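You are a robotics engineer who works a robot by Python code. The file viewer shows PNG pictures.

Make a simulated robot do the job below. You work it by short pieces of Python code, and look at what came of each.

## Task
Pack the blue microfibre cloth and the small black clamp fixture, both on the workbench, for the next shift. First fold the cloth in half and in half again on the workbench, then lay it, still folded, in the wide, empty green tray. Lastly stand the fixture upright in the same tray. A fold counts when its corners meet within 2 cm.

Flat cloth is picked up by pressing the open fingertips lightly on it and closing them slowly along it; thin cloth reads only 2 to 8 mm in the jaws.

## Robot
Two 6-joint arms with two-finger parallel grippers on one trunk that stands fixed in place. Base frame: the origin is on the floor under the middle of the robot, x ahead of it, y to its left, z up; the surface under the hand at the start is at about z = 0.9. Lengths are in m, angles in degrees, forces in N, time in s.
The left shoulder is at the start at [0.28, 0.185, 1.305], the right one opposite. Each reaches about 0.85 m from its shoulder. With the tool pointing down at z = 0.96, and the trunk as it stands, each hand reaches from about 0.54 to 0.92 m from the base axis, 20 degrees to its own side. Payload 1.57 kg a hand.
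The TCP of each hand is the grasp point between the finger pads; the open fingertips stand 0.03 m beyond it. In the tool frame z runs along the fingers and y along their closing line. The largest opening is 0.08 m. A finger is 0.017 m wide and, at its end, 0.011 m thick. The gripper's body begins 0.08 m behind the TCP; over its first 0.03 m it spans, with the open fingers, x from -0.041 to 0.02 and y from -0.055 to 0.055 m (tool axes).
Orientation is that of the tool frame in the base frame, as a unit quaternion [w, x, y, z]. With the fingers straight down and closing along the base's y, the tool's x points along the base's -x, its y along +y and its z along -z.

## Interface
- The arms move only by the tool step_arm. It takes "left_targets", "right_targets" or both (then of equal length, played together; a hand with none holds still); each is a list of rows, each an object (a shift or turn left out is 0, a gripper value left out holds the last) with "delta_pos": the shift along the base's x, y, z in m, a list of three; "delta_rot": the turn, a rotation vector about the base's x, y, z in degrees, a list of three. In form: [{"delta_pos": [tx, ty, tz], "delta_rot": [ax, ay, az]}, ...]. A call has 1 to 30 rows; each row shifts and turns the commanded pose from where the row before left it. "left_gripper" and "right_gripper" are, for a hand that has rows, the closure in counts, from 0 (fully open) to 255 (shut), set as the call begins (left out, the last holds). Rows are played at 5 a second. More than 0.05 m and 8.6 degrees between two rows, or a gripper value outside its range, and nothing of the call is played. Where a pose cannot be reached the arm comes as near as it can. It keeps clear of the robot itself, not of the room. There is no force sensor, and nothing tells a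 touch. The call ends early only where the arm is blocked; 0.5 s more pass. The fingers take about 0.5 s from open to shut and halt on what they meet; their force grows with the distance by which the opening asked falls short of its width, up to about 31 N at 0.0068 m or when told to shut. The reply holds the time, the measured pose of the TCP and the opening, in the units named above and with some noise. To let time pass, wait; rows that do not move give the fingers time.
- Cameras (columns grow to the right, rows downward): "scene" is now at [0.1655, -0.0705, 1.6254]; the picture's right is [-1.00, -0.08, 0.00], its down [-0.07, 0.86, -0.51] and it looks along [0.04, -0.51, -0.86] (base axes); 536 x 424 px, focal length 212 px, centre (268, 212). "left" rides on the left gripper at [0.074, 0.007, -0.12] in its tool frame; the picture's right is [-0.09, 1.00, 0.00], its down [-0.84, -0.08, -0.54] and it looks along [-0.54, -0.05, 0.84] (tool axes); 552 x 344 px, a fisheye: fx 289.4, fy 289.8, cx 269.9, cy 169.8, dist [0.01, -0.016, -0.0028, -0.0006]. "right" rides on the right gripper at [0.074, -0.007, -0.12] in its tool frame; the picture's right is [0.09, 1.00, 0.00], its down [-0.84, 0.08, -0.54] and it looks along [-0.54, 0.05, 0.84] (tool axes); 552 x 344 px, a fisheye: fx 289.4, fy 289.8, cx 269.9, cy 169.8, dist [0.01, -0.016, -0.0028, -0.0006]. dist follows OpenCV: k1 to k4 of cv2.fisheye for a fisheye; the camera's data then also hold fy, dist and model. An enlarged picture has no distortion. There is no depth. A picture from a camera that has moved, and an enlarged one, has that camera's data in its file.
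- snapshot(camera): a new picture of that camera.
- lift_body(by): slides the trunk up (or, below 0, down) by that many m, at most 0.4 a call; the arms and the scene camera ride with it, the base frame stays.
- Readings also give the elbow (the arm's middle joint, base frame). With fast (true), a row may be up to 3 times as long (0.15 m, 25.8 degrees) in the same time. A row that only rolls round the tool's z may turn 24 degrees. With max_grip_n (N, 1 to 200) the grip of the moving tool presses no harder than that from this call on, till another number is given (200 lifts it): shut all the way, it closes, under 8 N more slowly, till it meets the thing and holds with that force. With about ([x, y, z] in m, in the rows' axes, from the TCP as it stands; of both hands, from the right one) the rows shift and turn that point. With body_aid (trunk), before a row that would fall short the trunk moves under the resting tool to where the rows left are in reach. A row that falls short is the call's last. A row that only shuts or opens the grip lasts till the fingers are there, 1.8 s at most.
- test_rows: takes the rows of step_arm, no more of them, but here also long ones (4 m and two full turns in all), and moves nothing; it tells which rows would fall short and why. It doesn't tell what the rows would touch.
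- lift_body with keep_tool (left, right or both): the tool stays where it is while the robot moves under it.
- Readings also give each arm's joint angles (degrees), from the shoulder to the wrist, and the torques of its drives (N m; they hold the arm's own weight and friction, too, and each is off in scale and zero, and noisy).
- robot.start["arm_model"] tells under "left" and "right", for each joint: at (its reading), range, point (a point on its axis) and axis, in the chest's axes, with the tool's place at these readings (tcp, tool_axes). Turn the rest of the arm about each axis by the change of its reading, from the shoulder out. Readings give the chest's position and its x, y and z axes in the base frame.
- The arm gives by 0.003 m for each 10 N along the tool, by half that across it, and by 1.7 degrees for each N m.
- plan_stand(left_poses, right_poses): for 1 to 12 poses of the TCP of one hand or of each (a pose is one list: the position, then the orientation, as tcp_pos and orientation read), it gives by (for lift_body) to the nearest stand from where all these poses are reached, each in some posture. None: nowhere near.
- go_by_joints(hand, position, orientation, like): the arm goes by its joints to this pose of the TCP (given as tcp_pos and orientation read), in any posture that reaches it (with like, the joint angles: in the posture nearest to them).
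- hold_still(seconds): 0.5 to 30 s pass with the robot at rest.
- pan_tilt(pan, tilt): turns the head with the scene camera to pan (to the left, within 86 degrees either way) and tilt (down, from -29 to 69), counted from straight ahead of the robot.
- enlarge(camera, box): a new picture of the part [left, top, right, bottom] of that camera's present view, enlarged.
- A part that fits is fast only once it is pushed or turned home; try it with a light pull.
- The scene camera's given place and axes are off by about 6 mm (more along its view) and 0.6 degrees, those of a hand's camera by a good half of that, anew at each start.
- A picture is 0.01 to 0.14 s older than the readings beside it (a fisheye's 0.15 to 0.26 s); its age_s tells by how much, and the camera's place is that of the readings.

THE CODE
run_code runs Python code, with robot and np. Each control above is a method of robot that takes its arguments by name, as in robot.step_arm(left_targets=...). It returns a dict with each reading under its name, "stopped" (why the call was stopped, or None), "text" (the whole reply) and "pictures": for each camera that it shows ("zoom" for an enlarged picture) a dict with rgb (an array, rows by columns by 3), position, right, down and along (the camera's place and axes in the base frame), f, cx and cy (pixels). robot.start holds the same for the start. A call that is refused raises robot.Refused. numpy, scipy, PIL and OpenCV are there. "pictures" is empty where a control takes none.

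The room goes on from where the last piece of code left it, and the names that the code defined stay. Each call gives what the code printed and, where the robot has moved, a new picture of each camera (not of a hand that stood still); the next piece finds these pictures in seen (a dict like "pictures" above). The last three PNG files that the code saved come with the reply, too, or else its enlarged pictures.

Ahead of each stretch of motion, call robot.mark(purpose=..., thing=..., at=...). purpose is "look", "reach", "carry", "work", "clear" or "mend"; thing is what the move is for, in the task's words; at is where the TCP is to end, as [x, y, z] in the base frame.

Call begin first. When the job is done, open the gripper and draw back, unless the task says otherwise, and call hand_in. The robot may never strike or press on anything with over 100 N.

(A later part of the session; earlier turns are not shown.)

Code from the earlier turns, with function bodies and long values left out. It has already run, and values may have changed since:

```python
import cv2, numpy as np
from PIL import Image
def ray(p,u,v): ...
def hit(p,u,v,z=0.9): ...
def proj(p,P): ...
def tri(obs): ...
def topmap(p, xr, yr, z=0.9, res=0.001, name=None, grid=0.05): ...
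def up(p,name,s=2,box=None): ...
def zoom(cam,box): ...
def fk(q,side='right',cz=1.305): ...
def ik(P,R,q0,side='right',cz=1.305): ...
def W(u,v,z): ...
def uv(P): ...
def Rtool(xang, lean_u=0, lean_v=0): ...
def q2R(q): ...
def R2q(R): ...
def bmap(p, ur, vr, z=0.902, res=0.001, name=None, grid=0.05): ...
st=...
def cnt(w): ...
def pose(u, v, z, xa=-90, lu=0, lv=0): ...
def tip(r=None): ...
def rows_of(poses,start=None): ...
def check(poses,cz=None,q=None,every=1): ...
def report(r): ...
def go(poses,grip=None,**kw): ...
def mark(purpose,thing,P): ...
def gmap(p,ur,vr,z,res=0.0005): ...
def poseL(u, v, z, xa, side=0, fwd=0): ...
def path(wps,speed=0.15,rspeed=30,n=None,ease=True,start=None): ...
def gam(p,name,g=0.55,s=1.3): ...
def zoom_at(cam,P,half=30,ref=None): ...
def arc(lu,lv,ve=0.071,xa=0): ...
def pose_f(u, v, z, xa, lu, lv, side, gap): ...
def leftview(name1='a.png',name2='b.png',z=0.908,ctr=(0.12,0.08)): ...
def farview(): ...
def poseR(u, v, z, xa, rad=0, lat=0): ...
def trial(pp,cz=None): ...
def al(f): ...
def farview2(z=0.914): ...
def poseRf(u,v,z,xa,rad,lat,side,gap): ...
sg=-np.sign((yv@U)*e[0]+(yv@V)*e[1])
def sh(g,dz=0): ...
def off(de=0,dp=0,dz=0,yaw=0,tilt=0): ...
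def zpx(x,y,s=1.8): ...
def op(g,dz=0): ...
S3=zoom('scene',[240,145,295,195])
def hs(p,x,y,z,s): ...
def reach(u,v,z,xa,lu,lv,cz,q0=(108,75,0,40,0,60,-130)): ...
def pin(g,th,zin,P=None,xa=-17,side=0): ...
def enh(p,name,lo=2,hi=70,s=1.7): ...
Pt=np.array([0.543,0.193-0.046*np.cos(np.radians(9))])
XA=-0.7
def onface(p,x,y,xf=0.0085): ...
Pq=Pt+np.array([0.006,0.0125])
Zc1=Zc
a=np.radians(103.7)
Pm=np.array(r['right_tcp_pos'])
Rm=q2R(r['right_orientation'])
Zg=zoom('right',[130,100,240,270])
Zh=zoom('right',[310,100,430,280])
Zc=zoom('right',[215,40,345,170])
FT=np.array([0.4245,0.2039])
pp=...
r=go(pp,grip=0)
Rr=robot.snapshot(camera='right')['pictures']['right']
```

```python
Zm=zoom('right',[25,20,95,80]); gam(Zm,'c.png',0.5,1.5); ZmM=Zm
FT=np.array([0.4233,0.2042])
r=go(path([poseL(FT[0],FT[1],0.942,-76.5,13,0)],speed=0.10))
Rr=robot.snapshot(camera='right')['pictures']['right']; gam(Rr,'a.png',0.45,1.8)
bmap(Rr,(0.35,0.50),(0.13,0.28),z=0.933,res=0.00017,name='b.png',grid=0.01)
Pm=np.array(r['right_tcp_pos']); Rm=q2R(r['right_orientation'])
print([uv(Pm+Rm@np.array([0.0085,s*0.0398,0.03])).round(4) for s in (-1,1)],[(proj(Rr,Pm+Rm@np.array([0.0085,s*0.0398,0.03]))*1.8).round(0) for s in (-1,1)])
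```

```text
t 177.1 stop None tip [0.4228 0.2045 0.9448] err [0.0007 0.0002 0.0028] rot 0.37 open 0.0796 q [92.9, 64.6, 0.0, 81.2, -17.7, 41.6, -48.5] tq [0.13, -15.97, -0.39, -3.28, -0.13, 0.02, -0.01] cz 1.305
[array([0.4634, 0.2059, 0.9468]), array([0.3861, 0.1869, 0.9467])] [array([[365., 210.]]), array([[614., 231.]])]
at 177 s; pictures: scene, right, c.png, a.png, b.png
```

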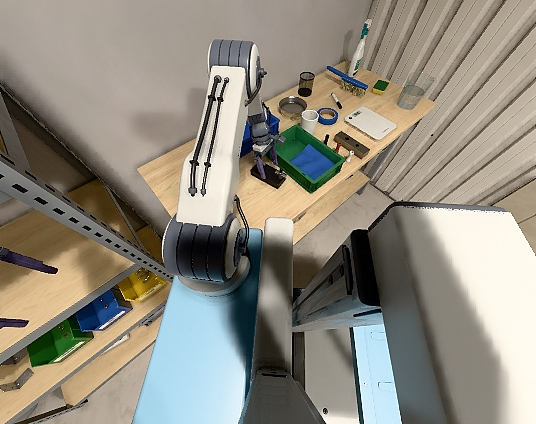

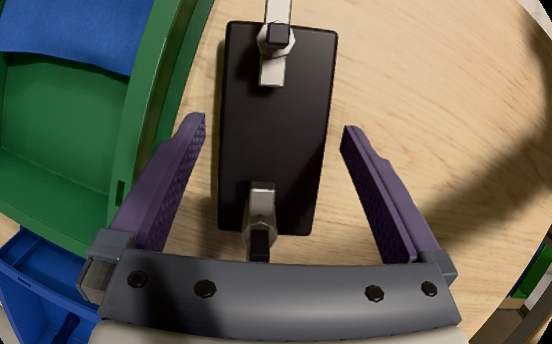

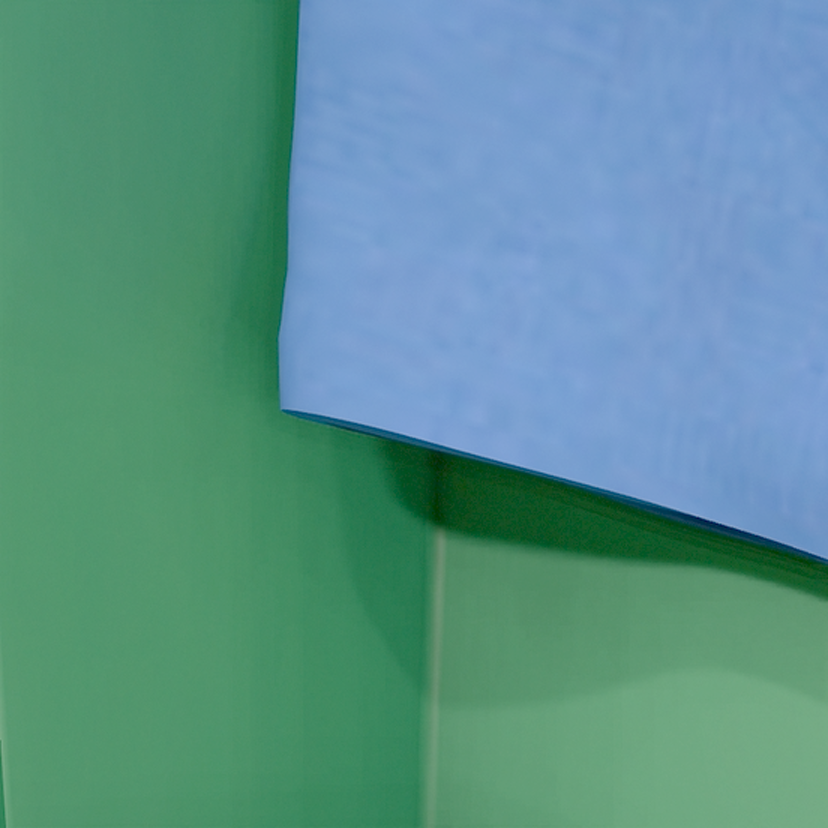

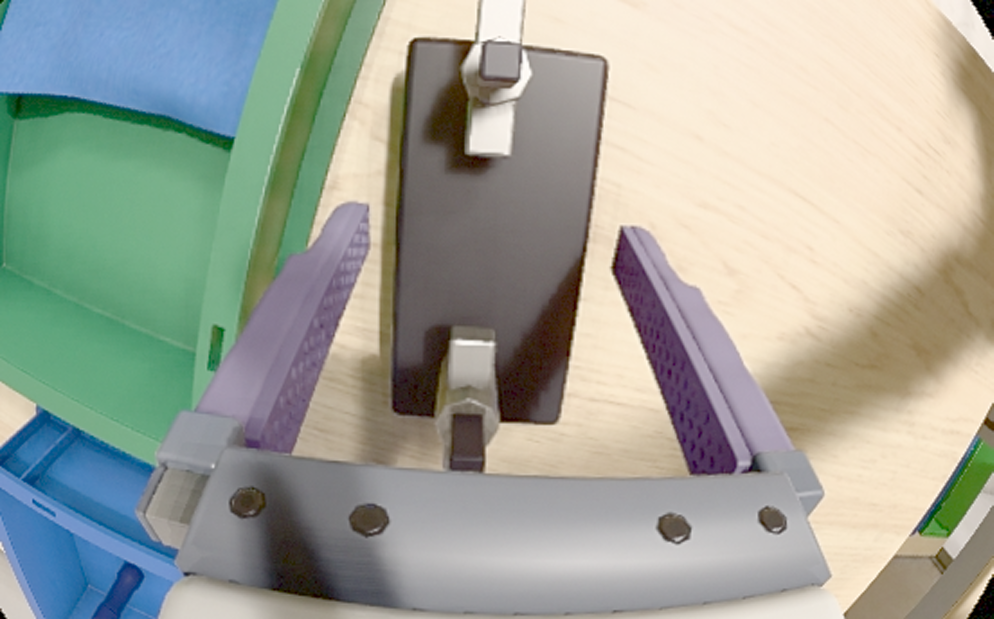

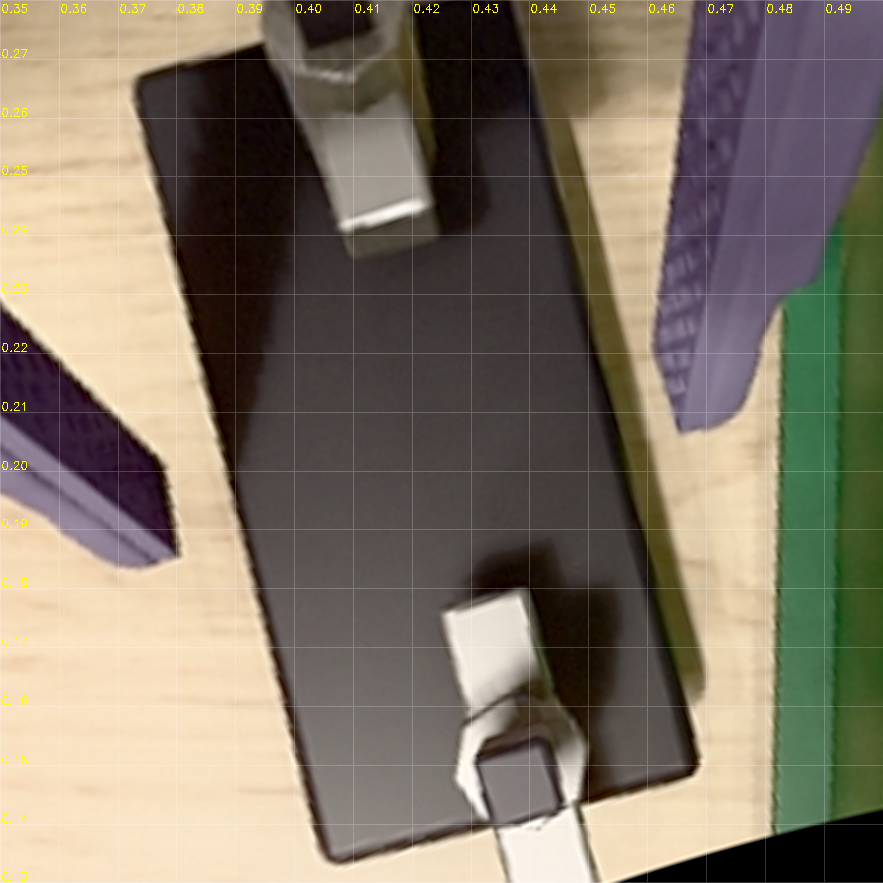

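```python
r=go(path([poseL(FT[0],FT[1],0.9095,-76.5,13,0)],speed=0.06))
zg=uv(np.array(r['right_tcp_pos'])+0.03*q2R(r['right_orientation'])[:,2])
r=go([(st['P'],st['R'])],grip=255,max_grip_n=200)
Rr=robot.snapshot(camera='right')['pictures']['right']; gam(Rr,'a.png',0.45,1.8); Rg0=Rr
S3b=zoom('scene',[240,140,300,195]); gam(S3b,'b.png',0.5,1.5)
PG,RG=np.array(r['right_tcp_pos']),q2R(r['right_orientation'])
```

```text
t 178.6 stop None tip [0.4236 0.2042 0.9107] err [-0.     -0.0001  0.0012] rot 0.5 open 0.0796 q [92.8, 69.5, 0.0, 78.4, -18.5, 39.6, -47.5] tq [0.04, -15.86, -0.32, -3.28, -0.08, 0.06, -0.04] cz 1.305
t 179.5 stop None tip [0.4235 0.2044 0.9105] err [ 0.0001 -0.0003  0.001 ] rot 0.11 open 0.0696 q [92.8, 69.6, 0.0, 78.2, -18.4, 39.8, -47.4] tq [0.0, -16.8, -0.5, -2.96, -0.11, -0.19, 0.04] cz 1.305
at 180 s; pictures: scene, right, a.png, b.png
```

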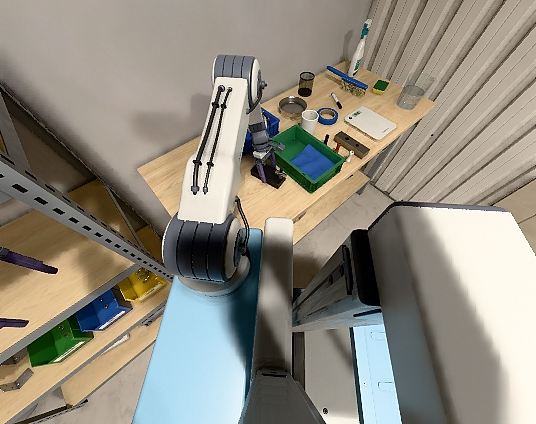

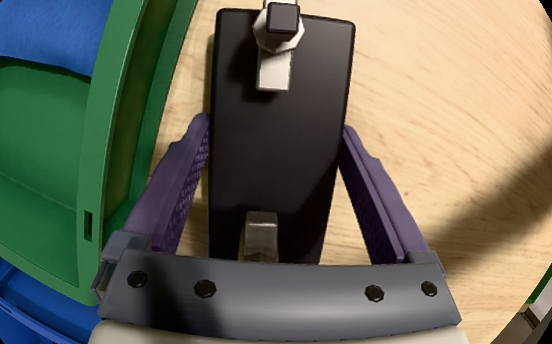

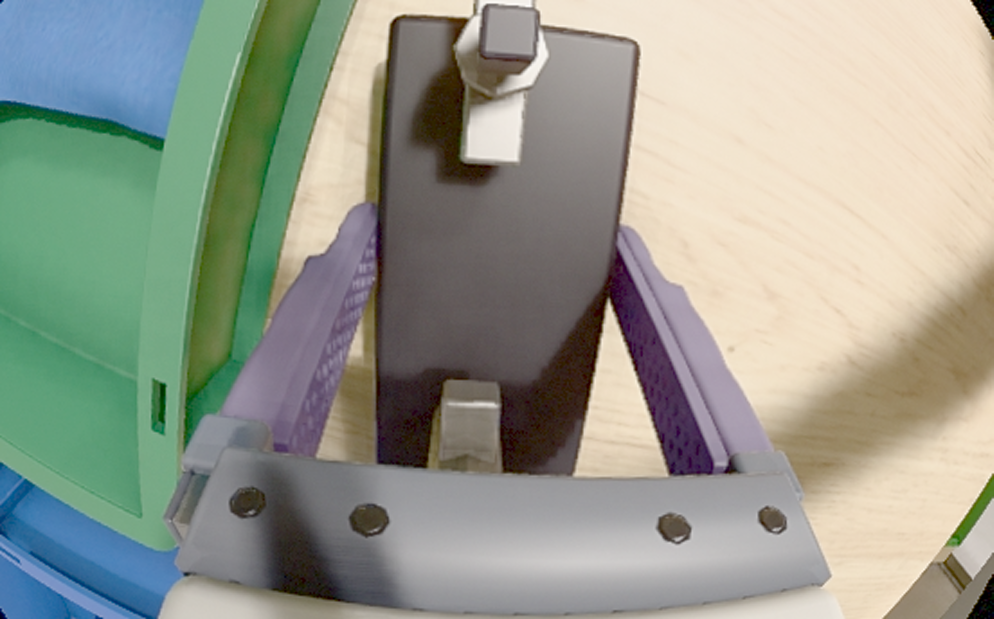

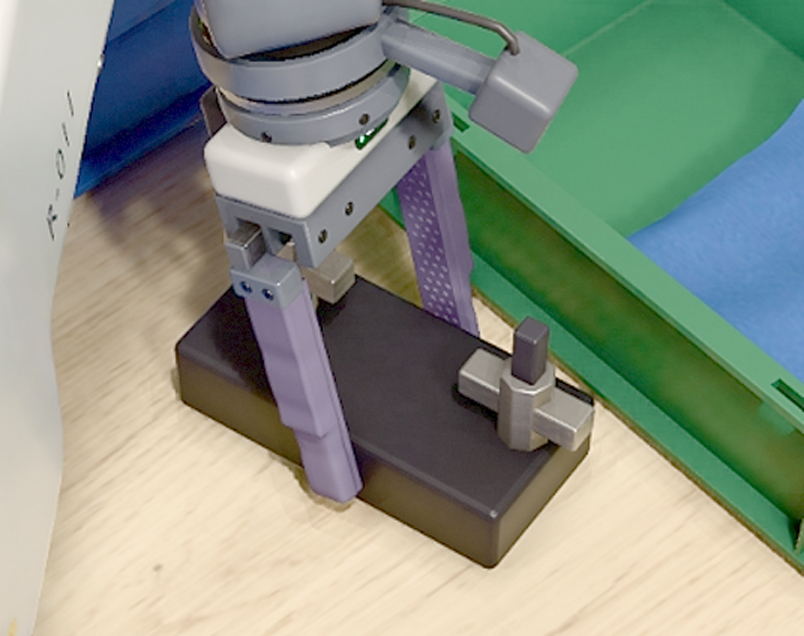

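```python
mark('carry','small black clamp fixture',poseL(0.5917,0.2505,0.919,-0.7,13,0)[0])
r=go(path([poseL(FT[0]-0.001,FT[1],0.95,-76.5,13,0),poseL(FT[0],FT[1]+0.002,1.003,-76.5,13,0)],speed=0.09))
Rr=robot.snapshot(camera='right')['pictures']['right']; gam(Rr,'a.png',0.45,1.8)
S3b=zoom('scene',[240,125,305,190]); gam(S3b,'b.png',0.5,1.5)
pp=path([poseL(0.47,0.222,1.012,-54,13,0),poseL(0.54,0.243,1.012,-22,13,0),poseL(0.5917,0.2500,0.999,-0.7,13,0)],speed=0.10,rspeed=30); check(pp,every=3)
print(robot.test_rows(right_targets=rows_of(pp+path([poseL(0.5917,0.25,0.918,-0.7,13,0)],start=pp[-1])))['text'])
```

```text
t 181.6 stop None tip [0.4236 0.206  1.0041] err [-0.0003 -0.0001  0.0011] rot 0.11 open 0.0 q [92.7, 56.8, 0.0, 83.8, -16.1, 46.9, -50.4] tq [0.35, -15.81, -0.63, -3.79, -0.04, 0.17, -0.1] cz 1.305
0 tip [0.43  0.208 1.005] q [ 93.  57.   0.  83. -16.  47. -54.] err 0.0 0.0 elb [0.25 0.12 1.45]
3 tip [0.453 0.217 1.01 ] q [ 94.  58.   0.  79. -17.  47. -65.] err 0.0 0.0 elb [0.26 0.12 1.45]
6 tip [0.489 0.228 1.012] q [ 95.  61.   0.  72. -18.  47. -84.] err 0.0 0.0 elb [0.26 0.12 1.43]
9 tip [0.531 0.241 1.012] q [  97.   65.    0.   63.  -16.   47. -107.] err 0.0 0.0 elb [0.28 0.12 1.41]
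12 tip [0.566 0.247 1.007] q [ 100.   70.    0.   54.  -12.   48. -127.] err 0.0 0.0 elb [0.29 0.11 1.39]
15 tip [0.592 0.25  0.999] q [ 101.   75.    0.   43.   -9.   51. -142.] err 0.0 0.0 elb [0.3  0.1  1.36]
every row is in reach
at 182 s; pictures: scene, right, a.png, b.png
```

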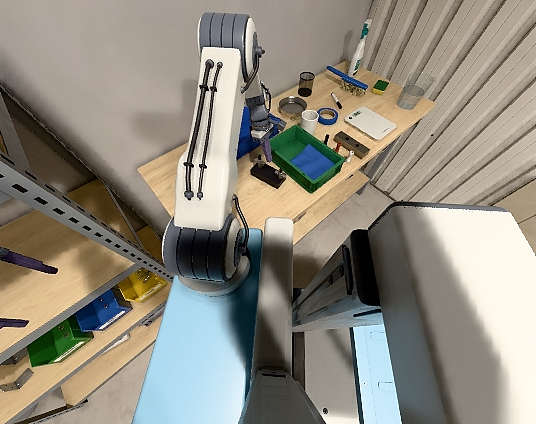

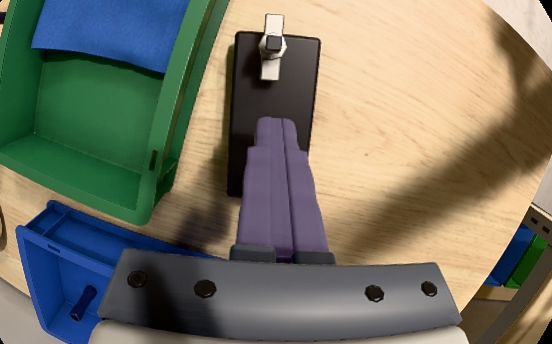

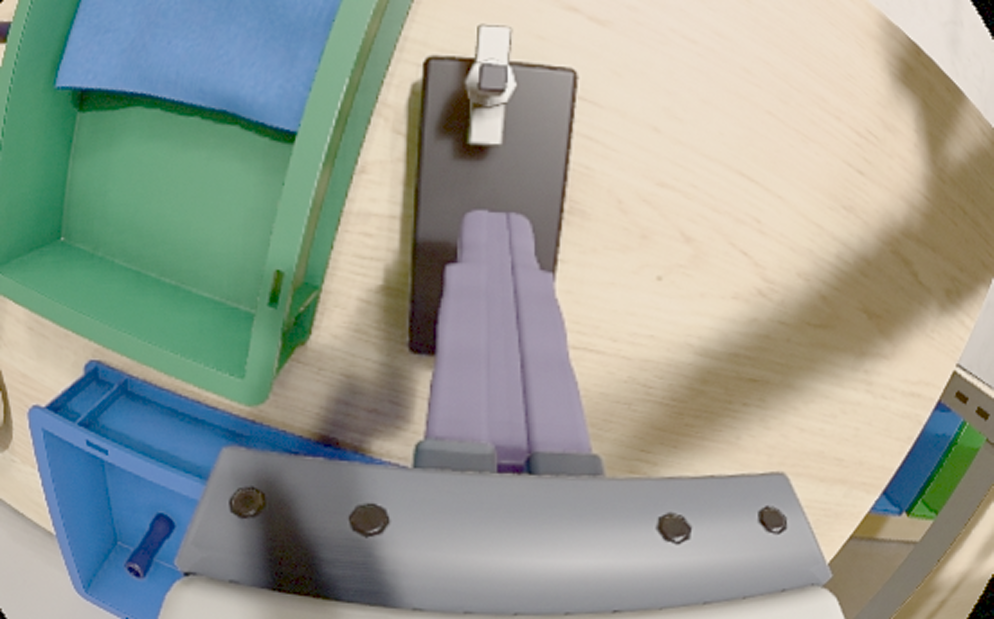

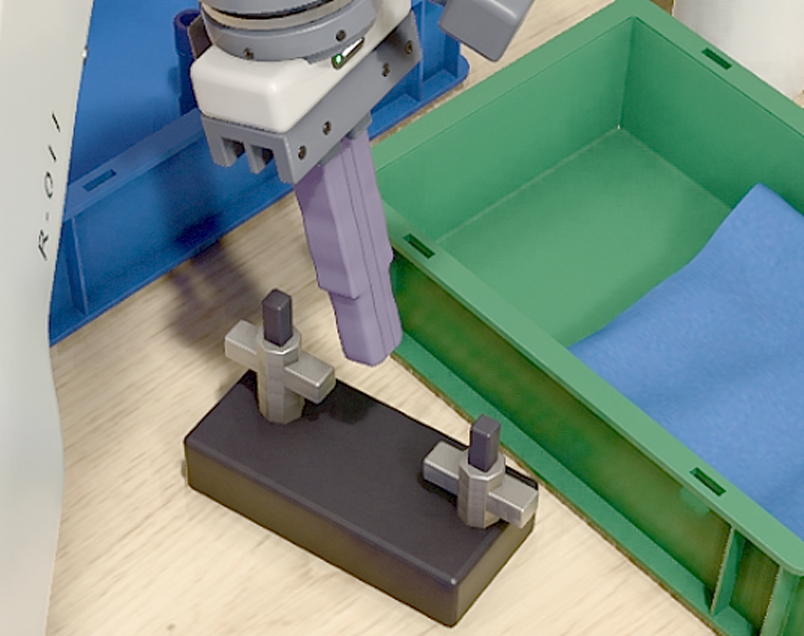

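```python
bmap(Rr,(0.35,0.52),(0.10,0.31),z=0.929,res=0.00022,name='a.png',grid=0.01)
print(r['text'])
print('age of the picture after closing',Rg0.get('age_s'))
S3n=zoom('scene',[240,145,295,195]); gam(S3n,'b.png',0.5,1.5)
d=cv2.absdiff(S3n['rgb'],S3['rgb']); Image.fromarray(cv2.resize(np.clip(d.astype(int)*3,0,255).astype(np.uint8),None,fx=1.5,fy=1.5)).save('c.png')
```

```text
clock: 181.6
left_tcp_pos: [0.6015, -0.0957, 1.2368]
left_orientation: [0.001, 0.0, 1.0, -0.001]
left_opening: 0.0799
left_joint angles: [-41.2, 23.6, 0.0, 99.6, 0.0, 56.8, 41.2]
left_joint torques: [-1.76, -11.24, -0.25, -4.95, -0.05, 0.0, -0.05]
left_elbow: [0.4013, 0.0754, 1.5933]
right_tcp_pos: [0.2116, -0.6652, 1.0333]
right_orientation: [-0.11, 0.261, 0.958, 0.03]
right_opening: 0.0
right_joint angles: [92.7, 56.8, 0.0, 83.8, -16.1, 46.9, -50.4]
right_joint torques: [0.35, -15.81, -0.63, -3.79, -0.04, 0.17, -0.1]
right_elbow: [0.2655, -0.4792, 1.4542]
right joints allow a turn about the tool's z of: [220.0, -120.0]
trunk travel left (down, up): [-0.9, 0.09]
chest position: [0.2801, 0.0005, 1.305]
chest axes: [[1.0, 0.0, -0.0001], [0.0, 1.0, 0.0001], [0.0001, -0.0001, 1.0]]
head pan, tilt: [-85.6, 59.2]
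age of the picture after closing 0.2
at 182 s; pictures: a.png, b.png, c.png
```

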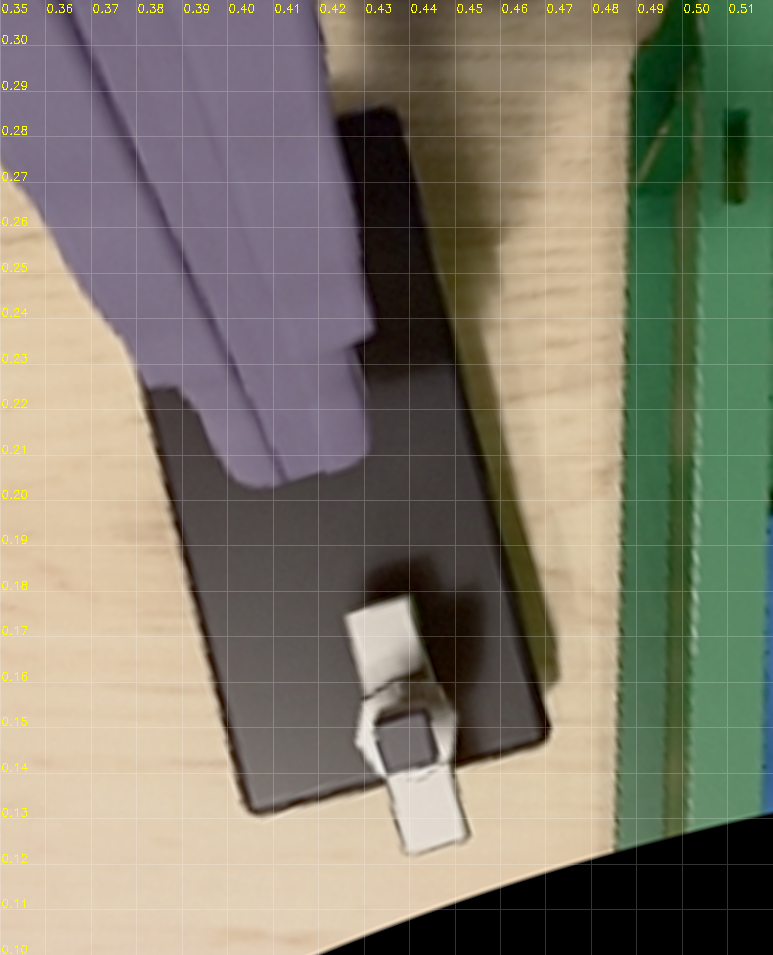

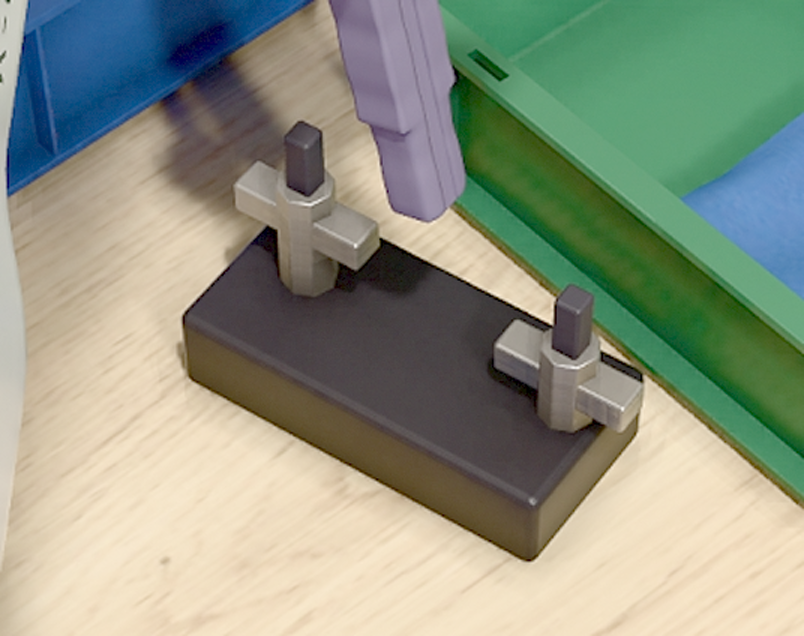

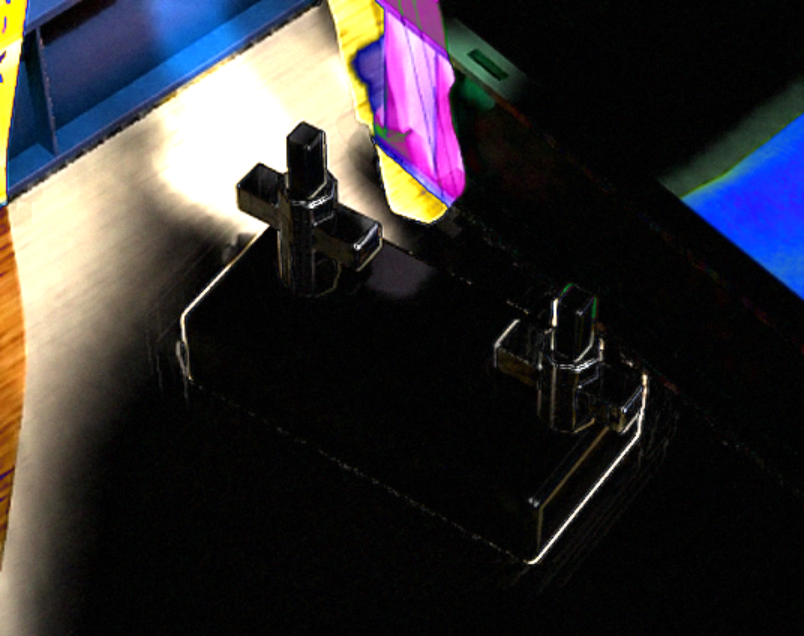

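```python
FT=np.array([0.4228,0.2058])
mark('mend','small black clamp fixture',poseL(FT[0],FT[1],0.904,-76.5,11,0)[0])
r=go(path([poseL(FT[0],FT[1],0.975,-76.5,12,0)],speed=0.05),grip=0)
assert r['right_opening']>0.076
r=go(path([poseL(FT[0],FT[1],0.93,-76.5,11,0),poseL(FT[0],FT[1],0.9035,-76.5,11,0)],speed=0.06))
r=go([(st['P'],st['R'])]*5,grip=255)
r=robot.hold_still(seconds=0.5); print(r['right_opening'],r['right_joint torques'])
Rr=robot.snapshot(camera='right')['pictures']['right']; gam(Rr,'a.png',0.45,1.8); Rg0=Rr
Zl=zoom('right',[170,90,250,190]); gam(Zl,'c.png',0.4,1.5)
S3b=zoom('scene',[245,145,290,190]); gam(S3b,'b.png',0.5,1.5)
```

```text
t 183.2 stop None tip [0.4241 0.2059 0.9765] err [-0.0008 -0.0011  0.0015] rot 0.38 open 0.0798 q [93.1, 60.1, 0.0, 83.2, -15.6, 43.6, -50.7] tq [0.49, -16.61, -0.66, -3.6, -0.04, 0.21, -0.1] cz 1.305
t 185.2 stop None tip [0.4217 0.2067 0.9041] err [0.0015 0.0001 0.0006] rot 0.32 open 0.0798 q [93.5, 69.8, 0.0, 79.0, -16.6, 37.7, -49.2] tq [-0.16, -15.93, -0.41, -3.26, -0.09, 0.07, -0.06] cz 1.305
t 186.6 stop None tip [0.4216 0.2068 0.904 ] err [0.0017 0.     0.0005] rot 0.43 open 0.0698 q [93.4, 69.8, 0.0, 78.9, -16.7, 37.7, -49.0] tq [0.21, -16.67, -0.43, -3.67, 0.1, 0.25, -0.24] cz 1.305
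0.0698 [0.03, -16.14, -0.54, -3.43, -0.18, 0.33, 0.13]
at 187 s; pictures: scene, right, a.png, c.png, b.png
```

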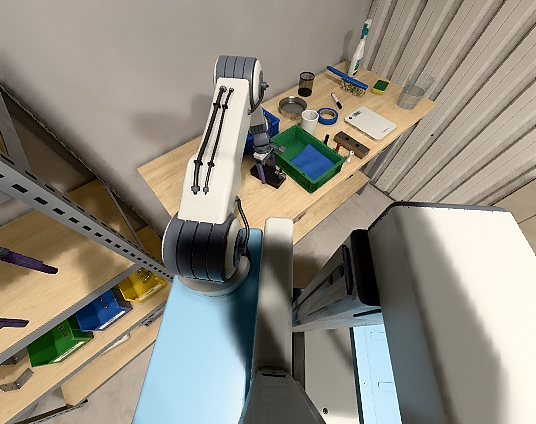

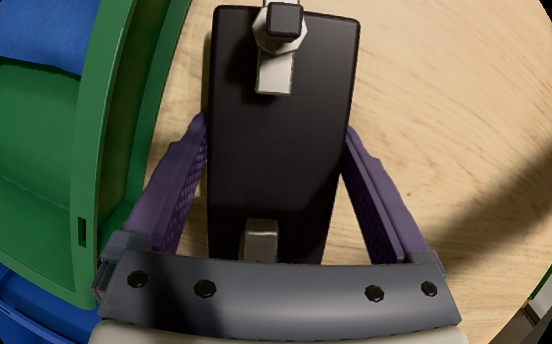

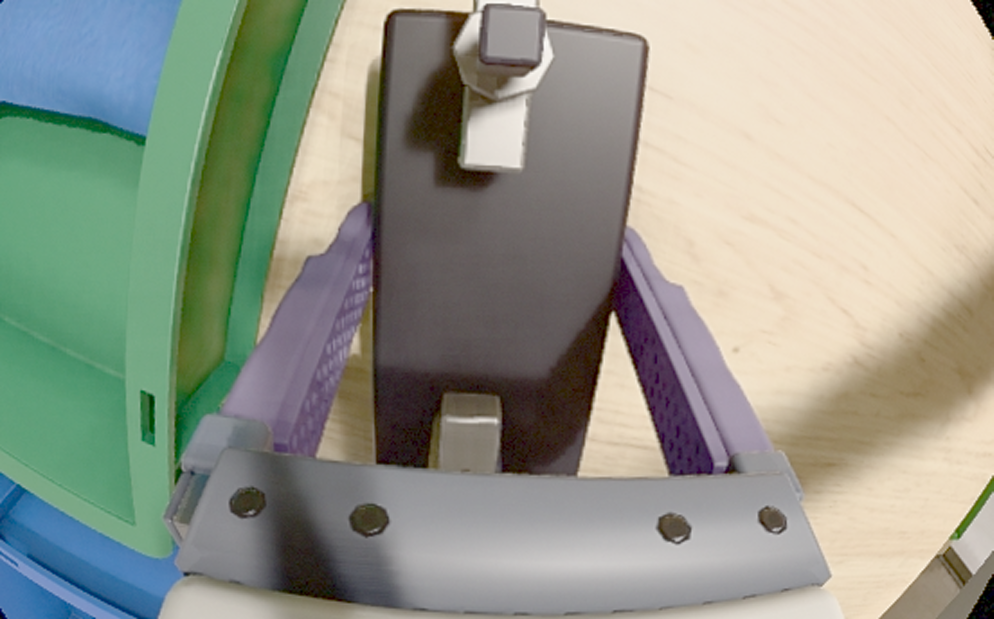

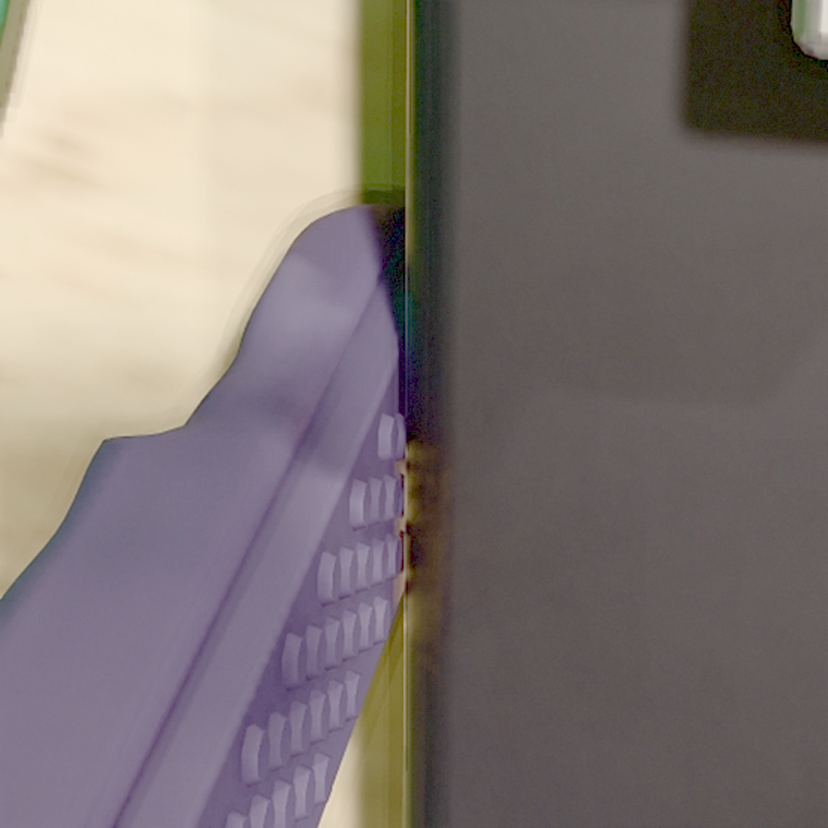

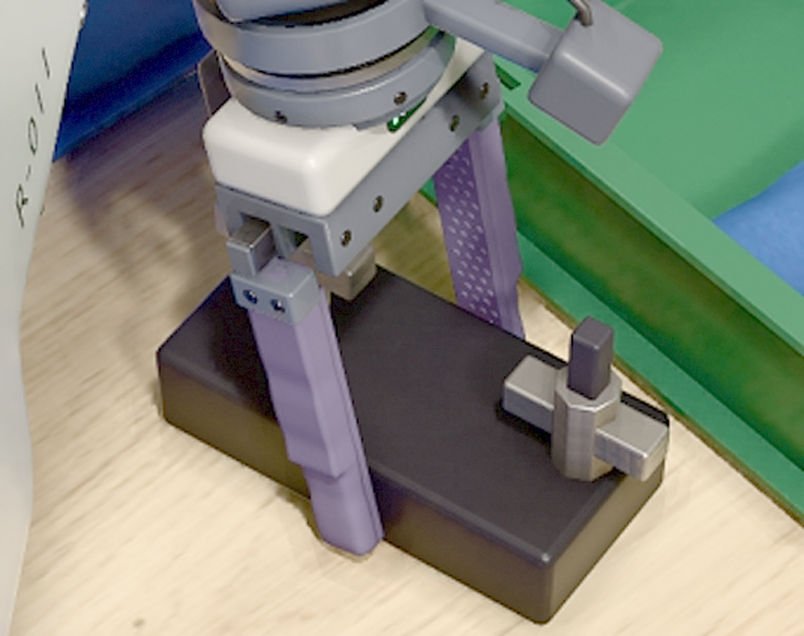

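```python
r=go(path([poseL(FT[0],FT[1],0.914,-76.5,11,0)],speed=0.015))
Rr=robot.snapshot(camera='right')['pictures']['right']; gam(Rr,'a.png',0.45,1.8)
S3c=zoom('scene',[245,145,290,190]); gam(S3c,'b.png',0.5,1.5)
d=cv2.absdiff(Rr['rgb'],Rg0['rgb']); Image.fromarray(cv2.resize(np.clip(d.astype(int)*3,0,255).astype(np.uint8),None,fx=1.8,fy=1.8)).save('c.png')
```

```text
t 188.6 stop None tip [0.4225 0.2067 0.9148] err [ 0.001  -0.0006  0.0008] rot 0.43 open 0.0697 q [93.4, 68.1, 0.0, 80.1, -16.4, 38.2, -49.4] tq [-0.16, -19.62, -0.54, -4.08, -0.09, 0.35, -0.04] cz 1.3049
at 189 s; pictures: scene, right, a.png, b.png, c.png
```

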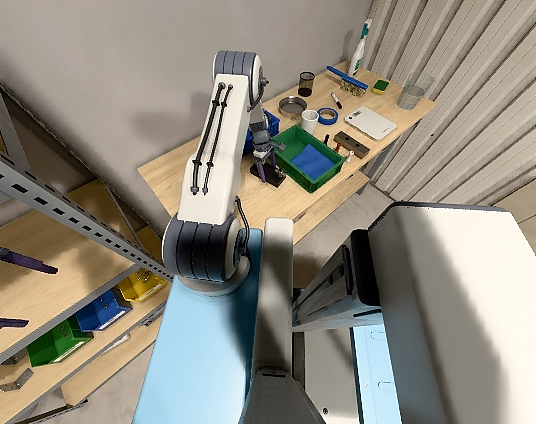

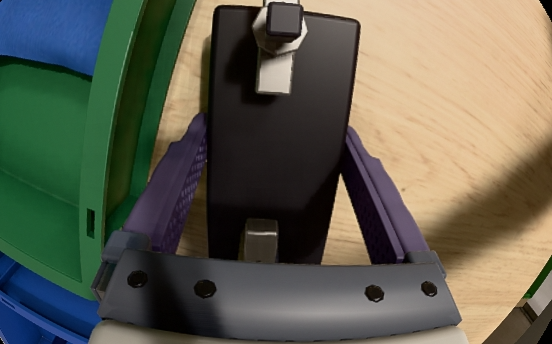

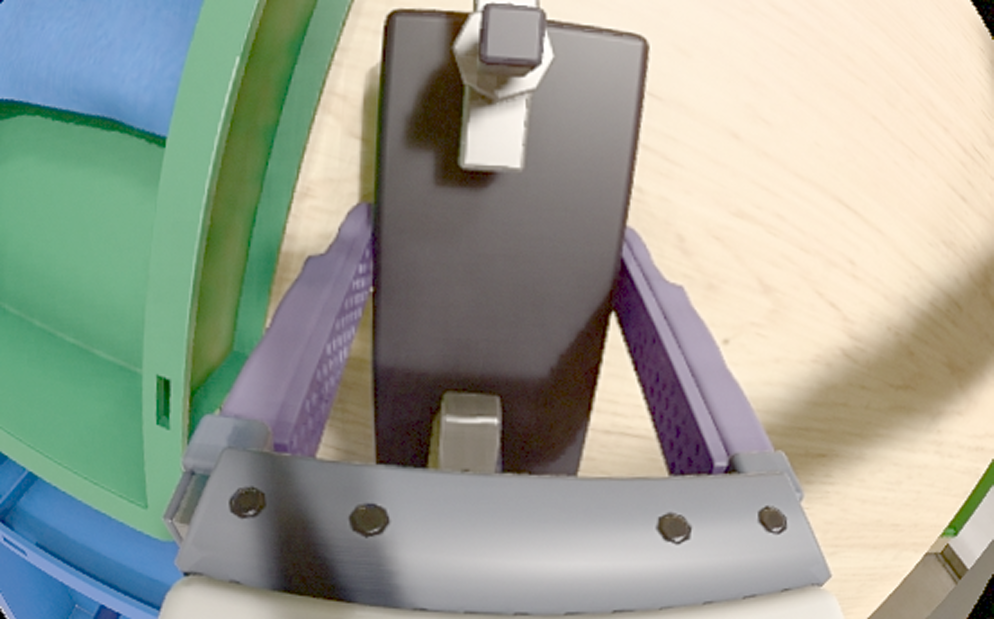

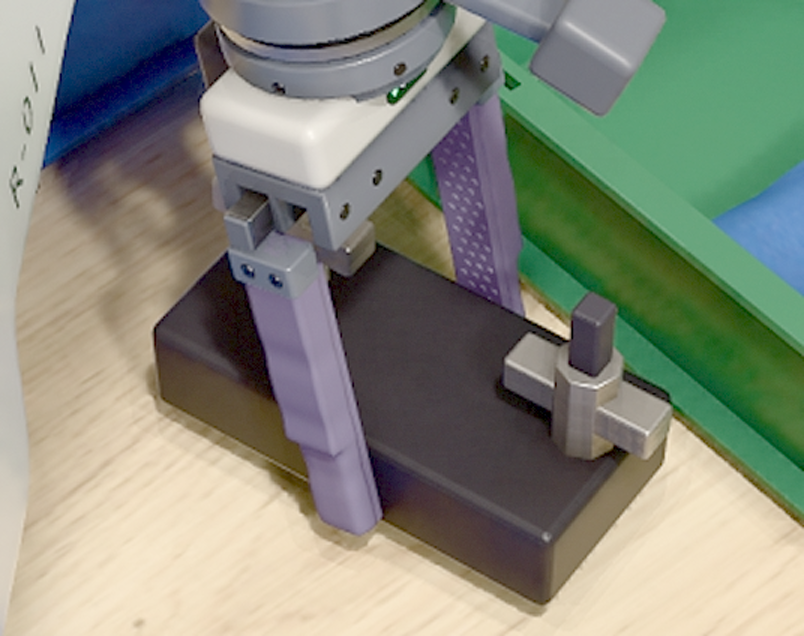

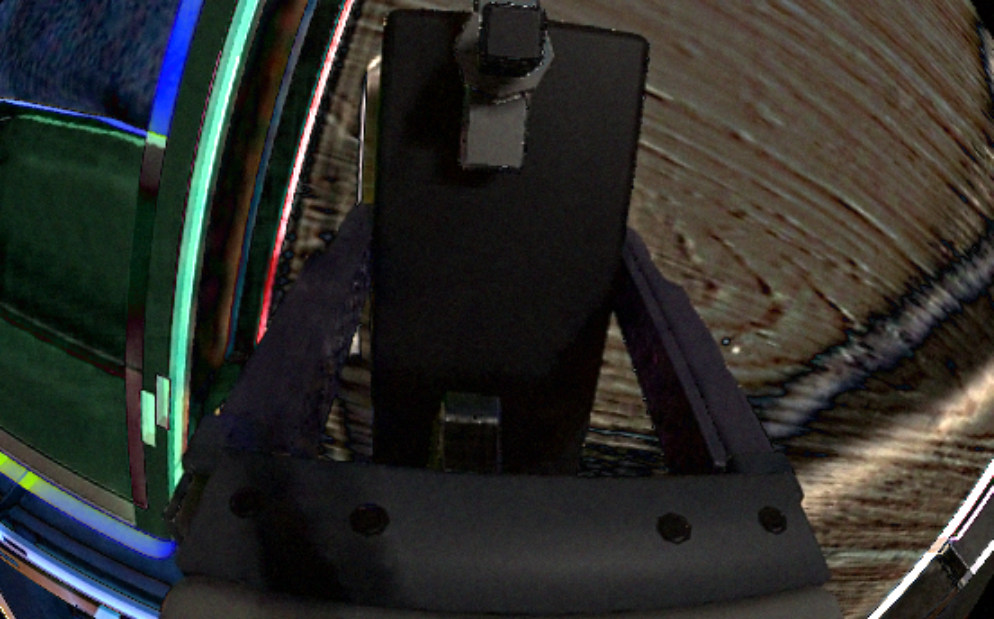

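```python
Za0=zoom('right',[230,0,330,100]); Zb0=zoom('right',[225,190,305,270])
rr=robot.hold_still(seconds=2.0); print(rr['right_opening'],rr['right_joint torques'])
Za1=zoom('right',[230,0,330,100]); Zb1=zoom('right',[225,190,305,270])
def shift(p,q,box):
    a=cv2.cvtColor(p['rgb'],cv2.COLOR_RGB2GRAY).astype(np.float32); b=cv2.cvtColor(q['rgb'],cv2.COLOR_RGB2GRAY).astype(np.float32)
    x0,y0,x1,y1=box; m=cv2.matchTemplate(b,a[y0:y1,x0:x1],cv2.TM_CCOEFF_NORMED); _,v,_,l=cv2.minMaxLoc(m); return l[0]-x0,l[1]-y0,round(v,3)
print(shift(Za0,Za1,(130,30,430,530)),shift(Zb0,Zb1,(120,180,400,420)))
gam(Za1,'a.png',0.5,1.2); gam(Zb1,'b.png',0.5,1.2)
```

```text
0.0697 [0.26, -19.04, -0.58, -4.01, -0.15, 0.25, -0.09]
(0, 0, 1.0) (0, 0, 0.999)
at 191 s; pictures: scene, a.png, b.png
```

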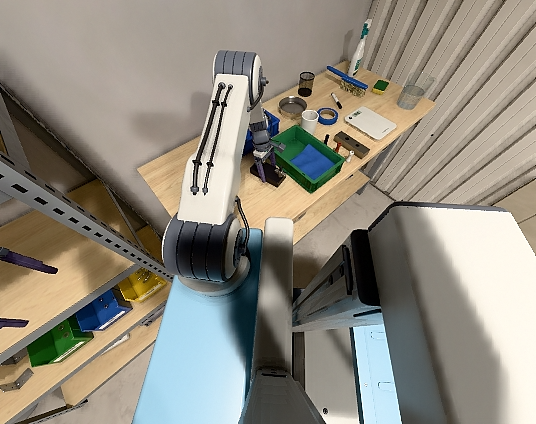

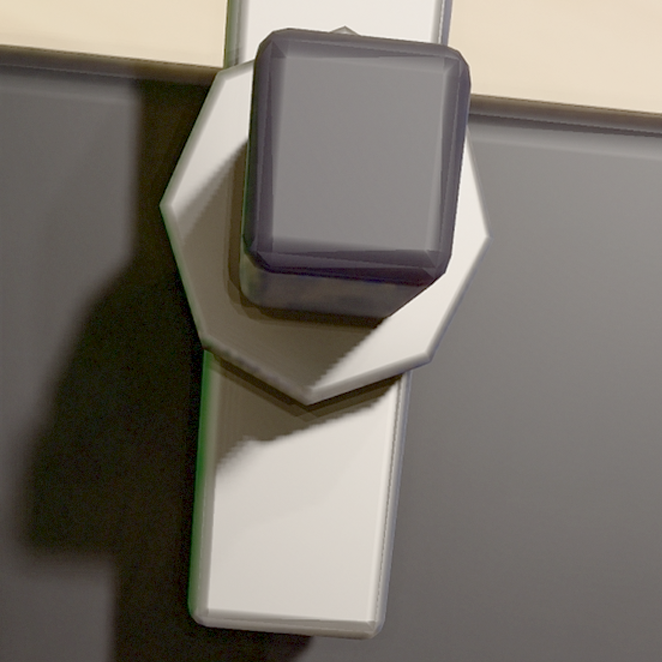

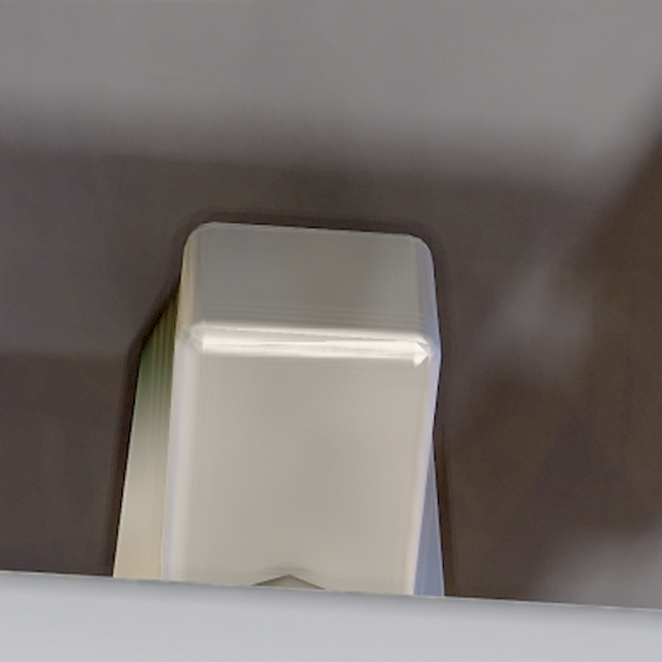

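```python
mark('carry','small black clamp fixture',poseL(0.5907,0.2505,0.9115,-0.7,11,0)[0])
r=go(path([poseL(FT[0]-0.001,FT[1],0.95,-76.5,11,0),poseL(FT[0]+0.002,FT[1]+0.002,0.995,-76,11,0)],speed=0.05))
Za1=zoom('right',[230,0,330,100]); Zb1=zoom('right',[225,190,305,270])
print(shift(Za0,Za1,(130,30,430,530)),shift(Zb0,Zb1,(120,180,400,420)))
pp=path([poseL(0.47,0.222,1.002,-54,11,0),poseL(0.54,0.243,1.002,-22,11,0),poseL(0.5907,0.2500,0.992,-0.7,11,0)],speed=0.07,rspeed=22); check(pp,every=4)
dn=path([poseL(0.5907,0.25,0.909,-0.7,11,0)],start=pp[-1]); check(dn,q=[101,75,0,43,-9,51,-142],every=2)
print(len(pp),robot.test_rows(right_targets=rows_of(pp+dn))['text'])
```

```text
t 193.1 stop None tip [0.4256 0.2085 0.9952] err [ 0.0001 -0.0012  0.0002] rot 0.32 open 0.0697 q [93.4, 57.4, 0.0, 84.2, -14.5, 44.5, -52.6] tq [-0.23, -19.28, -0.43, -4.95, -0.11, 0.34, -0.06] cz 1.305
(0, 0, 0.998) (0, 0, 0.976)
0 tip [0.429 0.209 0.996] q [ 94.  58.   0.  83. -14.  44. -55.] err 0.0 0.0 elb [0.26 0.12 1.45]
4 tip [0.452 0.217 1.001] q [ 94.  59.   0.  79. -15.  45. -67.] err 0.0 0.0 elb [0.26 0.12 1.44]
8 tip [0.488 0.228 1.002] q [ 96.  62.   0.  72. -15.  46. -85.] err 0.0 0.0 elb [0.27 0.12 1.43]
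12 tip [0.53  0.241 1.002] q [  98.   66.    0.   62.  -13.   48. -109.] err 0.0 0.0 elb [0.28 0.11 1.4 ]
16 tip [0.566 0.247 0.999] q [ 100.   72.    0.   50.  -10.   51. -129.] err 0.0 0.0 elb [0.3  0.11 1.37]
20 tip [0.591 0.25  0.992] q [ 102.   78.    0.   38.   -7.   55. -143.] err 0.0 0.0 elb [0.31 0.1  1.34]
0 tip [0.591 0.25  0.976] q [ 102.   80.    0.   36.   -7.   54. -143.] err 0.0 0.0 elb [0.31 0.1  1.33]
2 tip [0.591 0.25  0.925] q [ 102.   90.    0.   26.   -7.   55. -143.] err 0.0 0.0 elb [0.31 0.1  1.27]
3 tip [0.591 0.25  0.909] q [ 102.   95.    0.   18.   -7.   58. -144.] err 0.0 0.0 elb [0.3  0.1  1.24]
21 every row is in reach
at 193 s; pictures: scene, right, 480_zoom.png, 481_zoom.png
```

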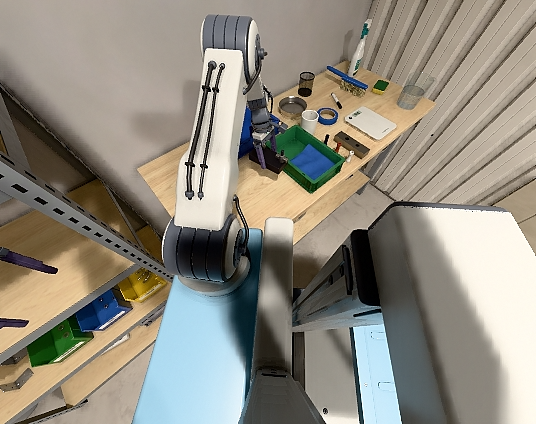

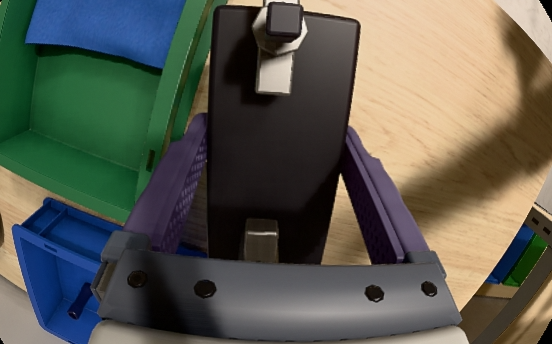

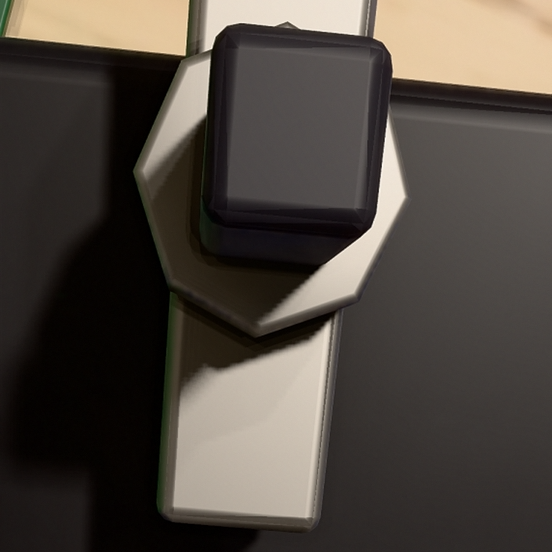

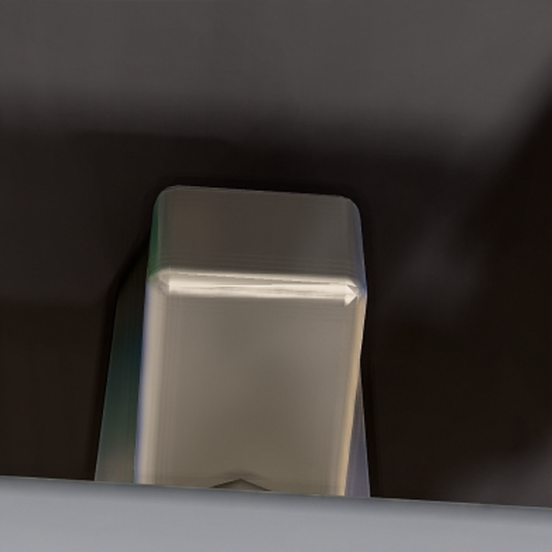

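```python
r=go(pp)
Za1=zoom('right',[230,0,330,100]); print(shift(Za0,Za1,(130,30,430,530)))
Rr=robot.snapshot(camera='right')['pictures']['right']; gam(Rr,'a.png',0.45,1.8)
bmap(Rr,(0.48,0.72),(0.12,0.34),z=0.969,res=0.00025,name='b.png',grid=0.01)
S2=zoom('scene',[262,110,342,185]); gam(S2,'c.png',0.55,1.7); print(uv(np.array(Rr['position'])))
```

```text
t 197.9 stop None tip [0.5893 0.2498 0.9942] err [0.0009 0.0011 0.0023] rot 0.17 open 0.0697 q [101.9, 77.6, 0.0, 38.7, -7.3, 54.7, -143.3] tq [0.08, -22.89, -0.44, -6.77, -0.16, -0.53, -0.08] cz 1.305
(0, 0, 0.623)
[0.6332 0.2569 1.1553]
at 198 s; pictures: scene, right, a.png, b.png, c.png
```

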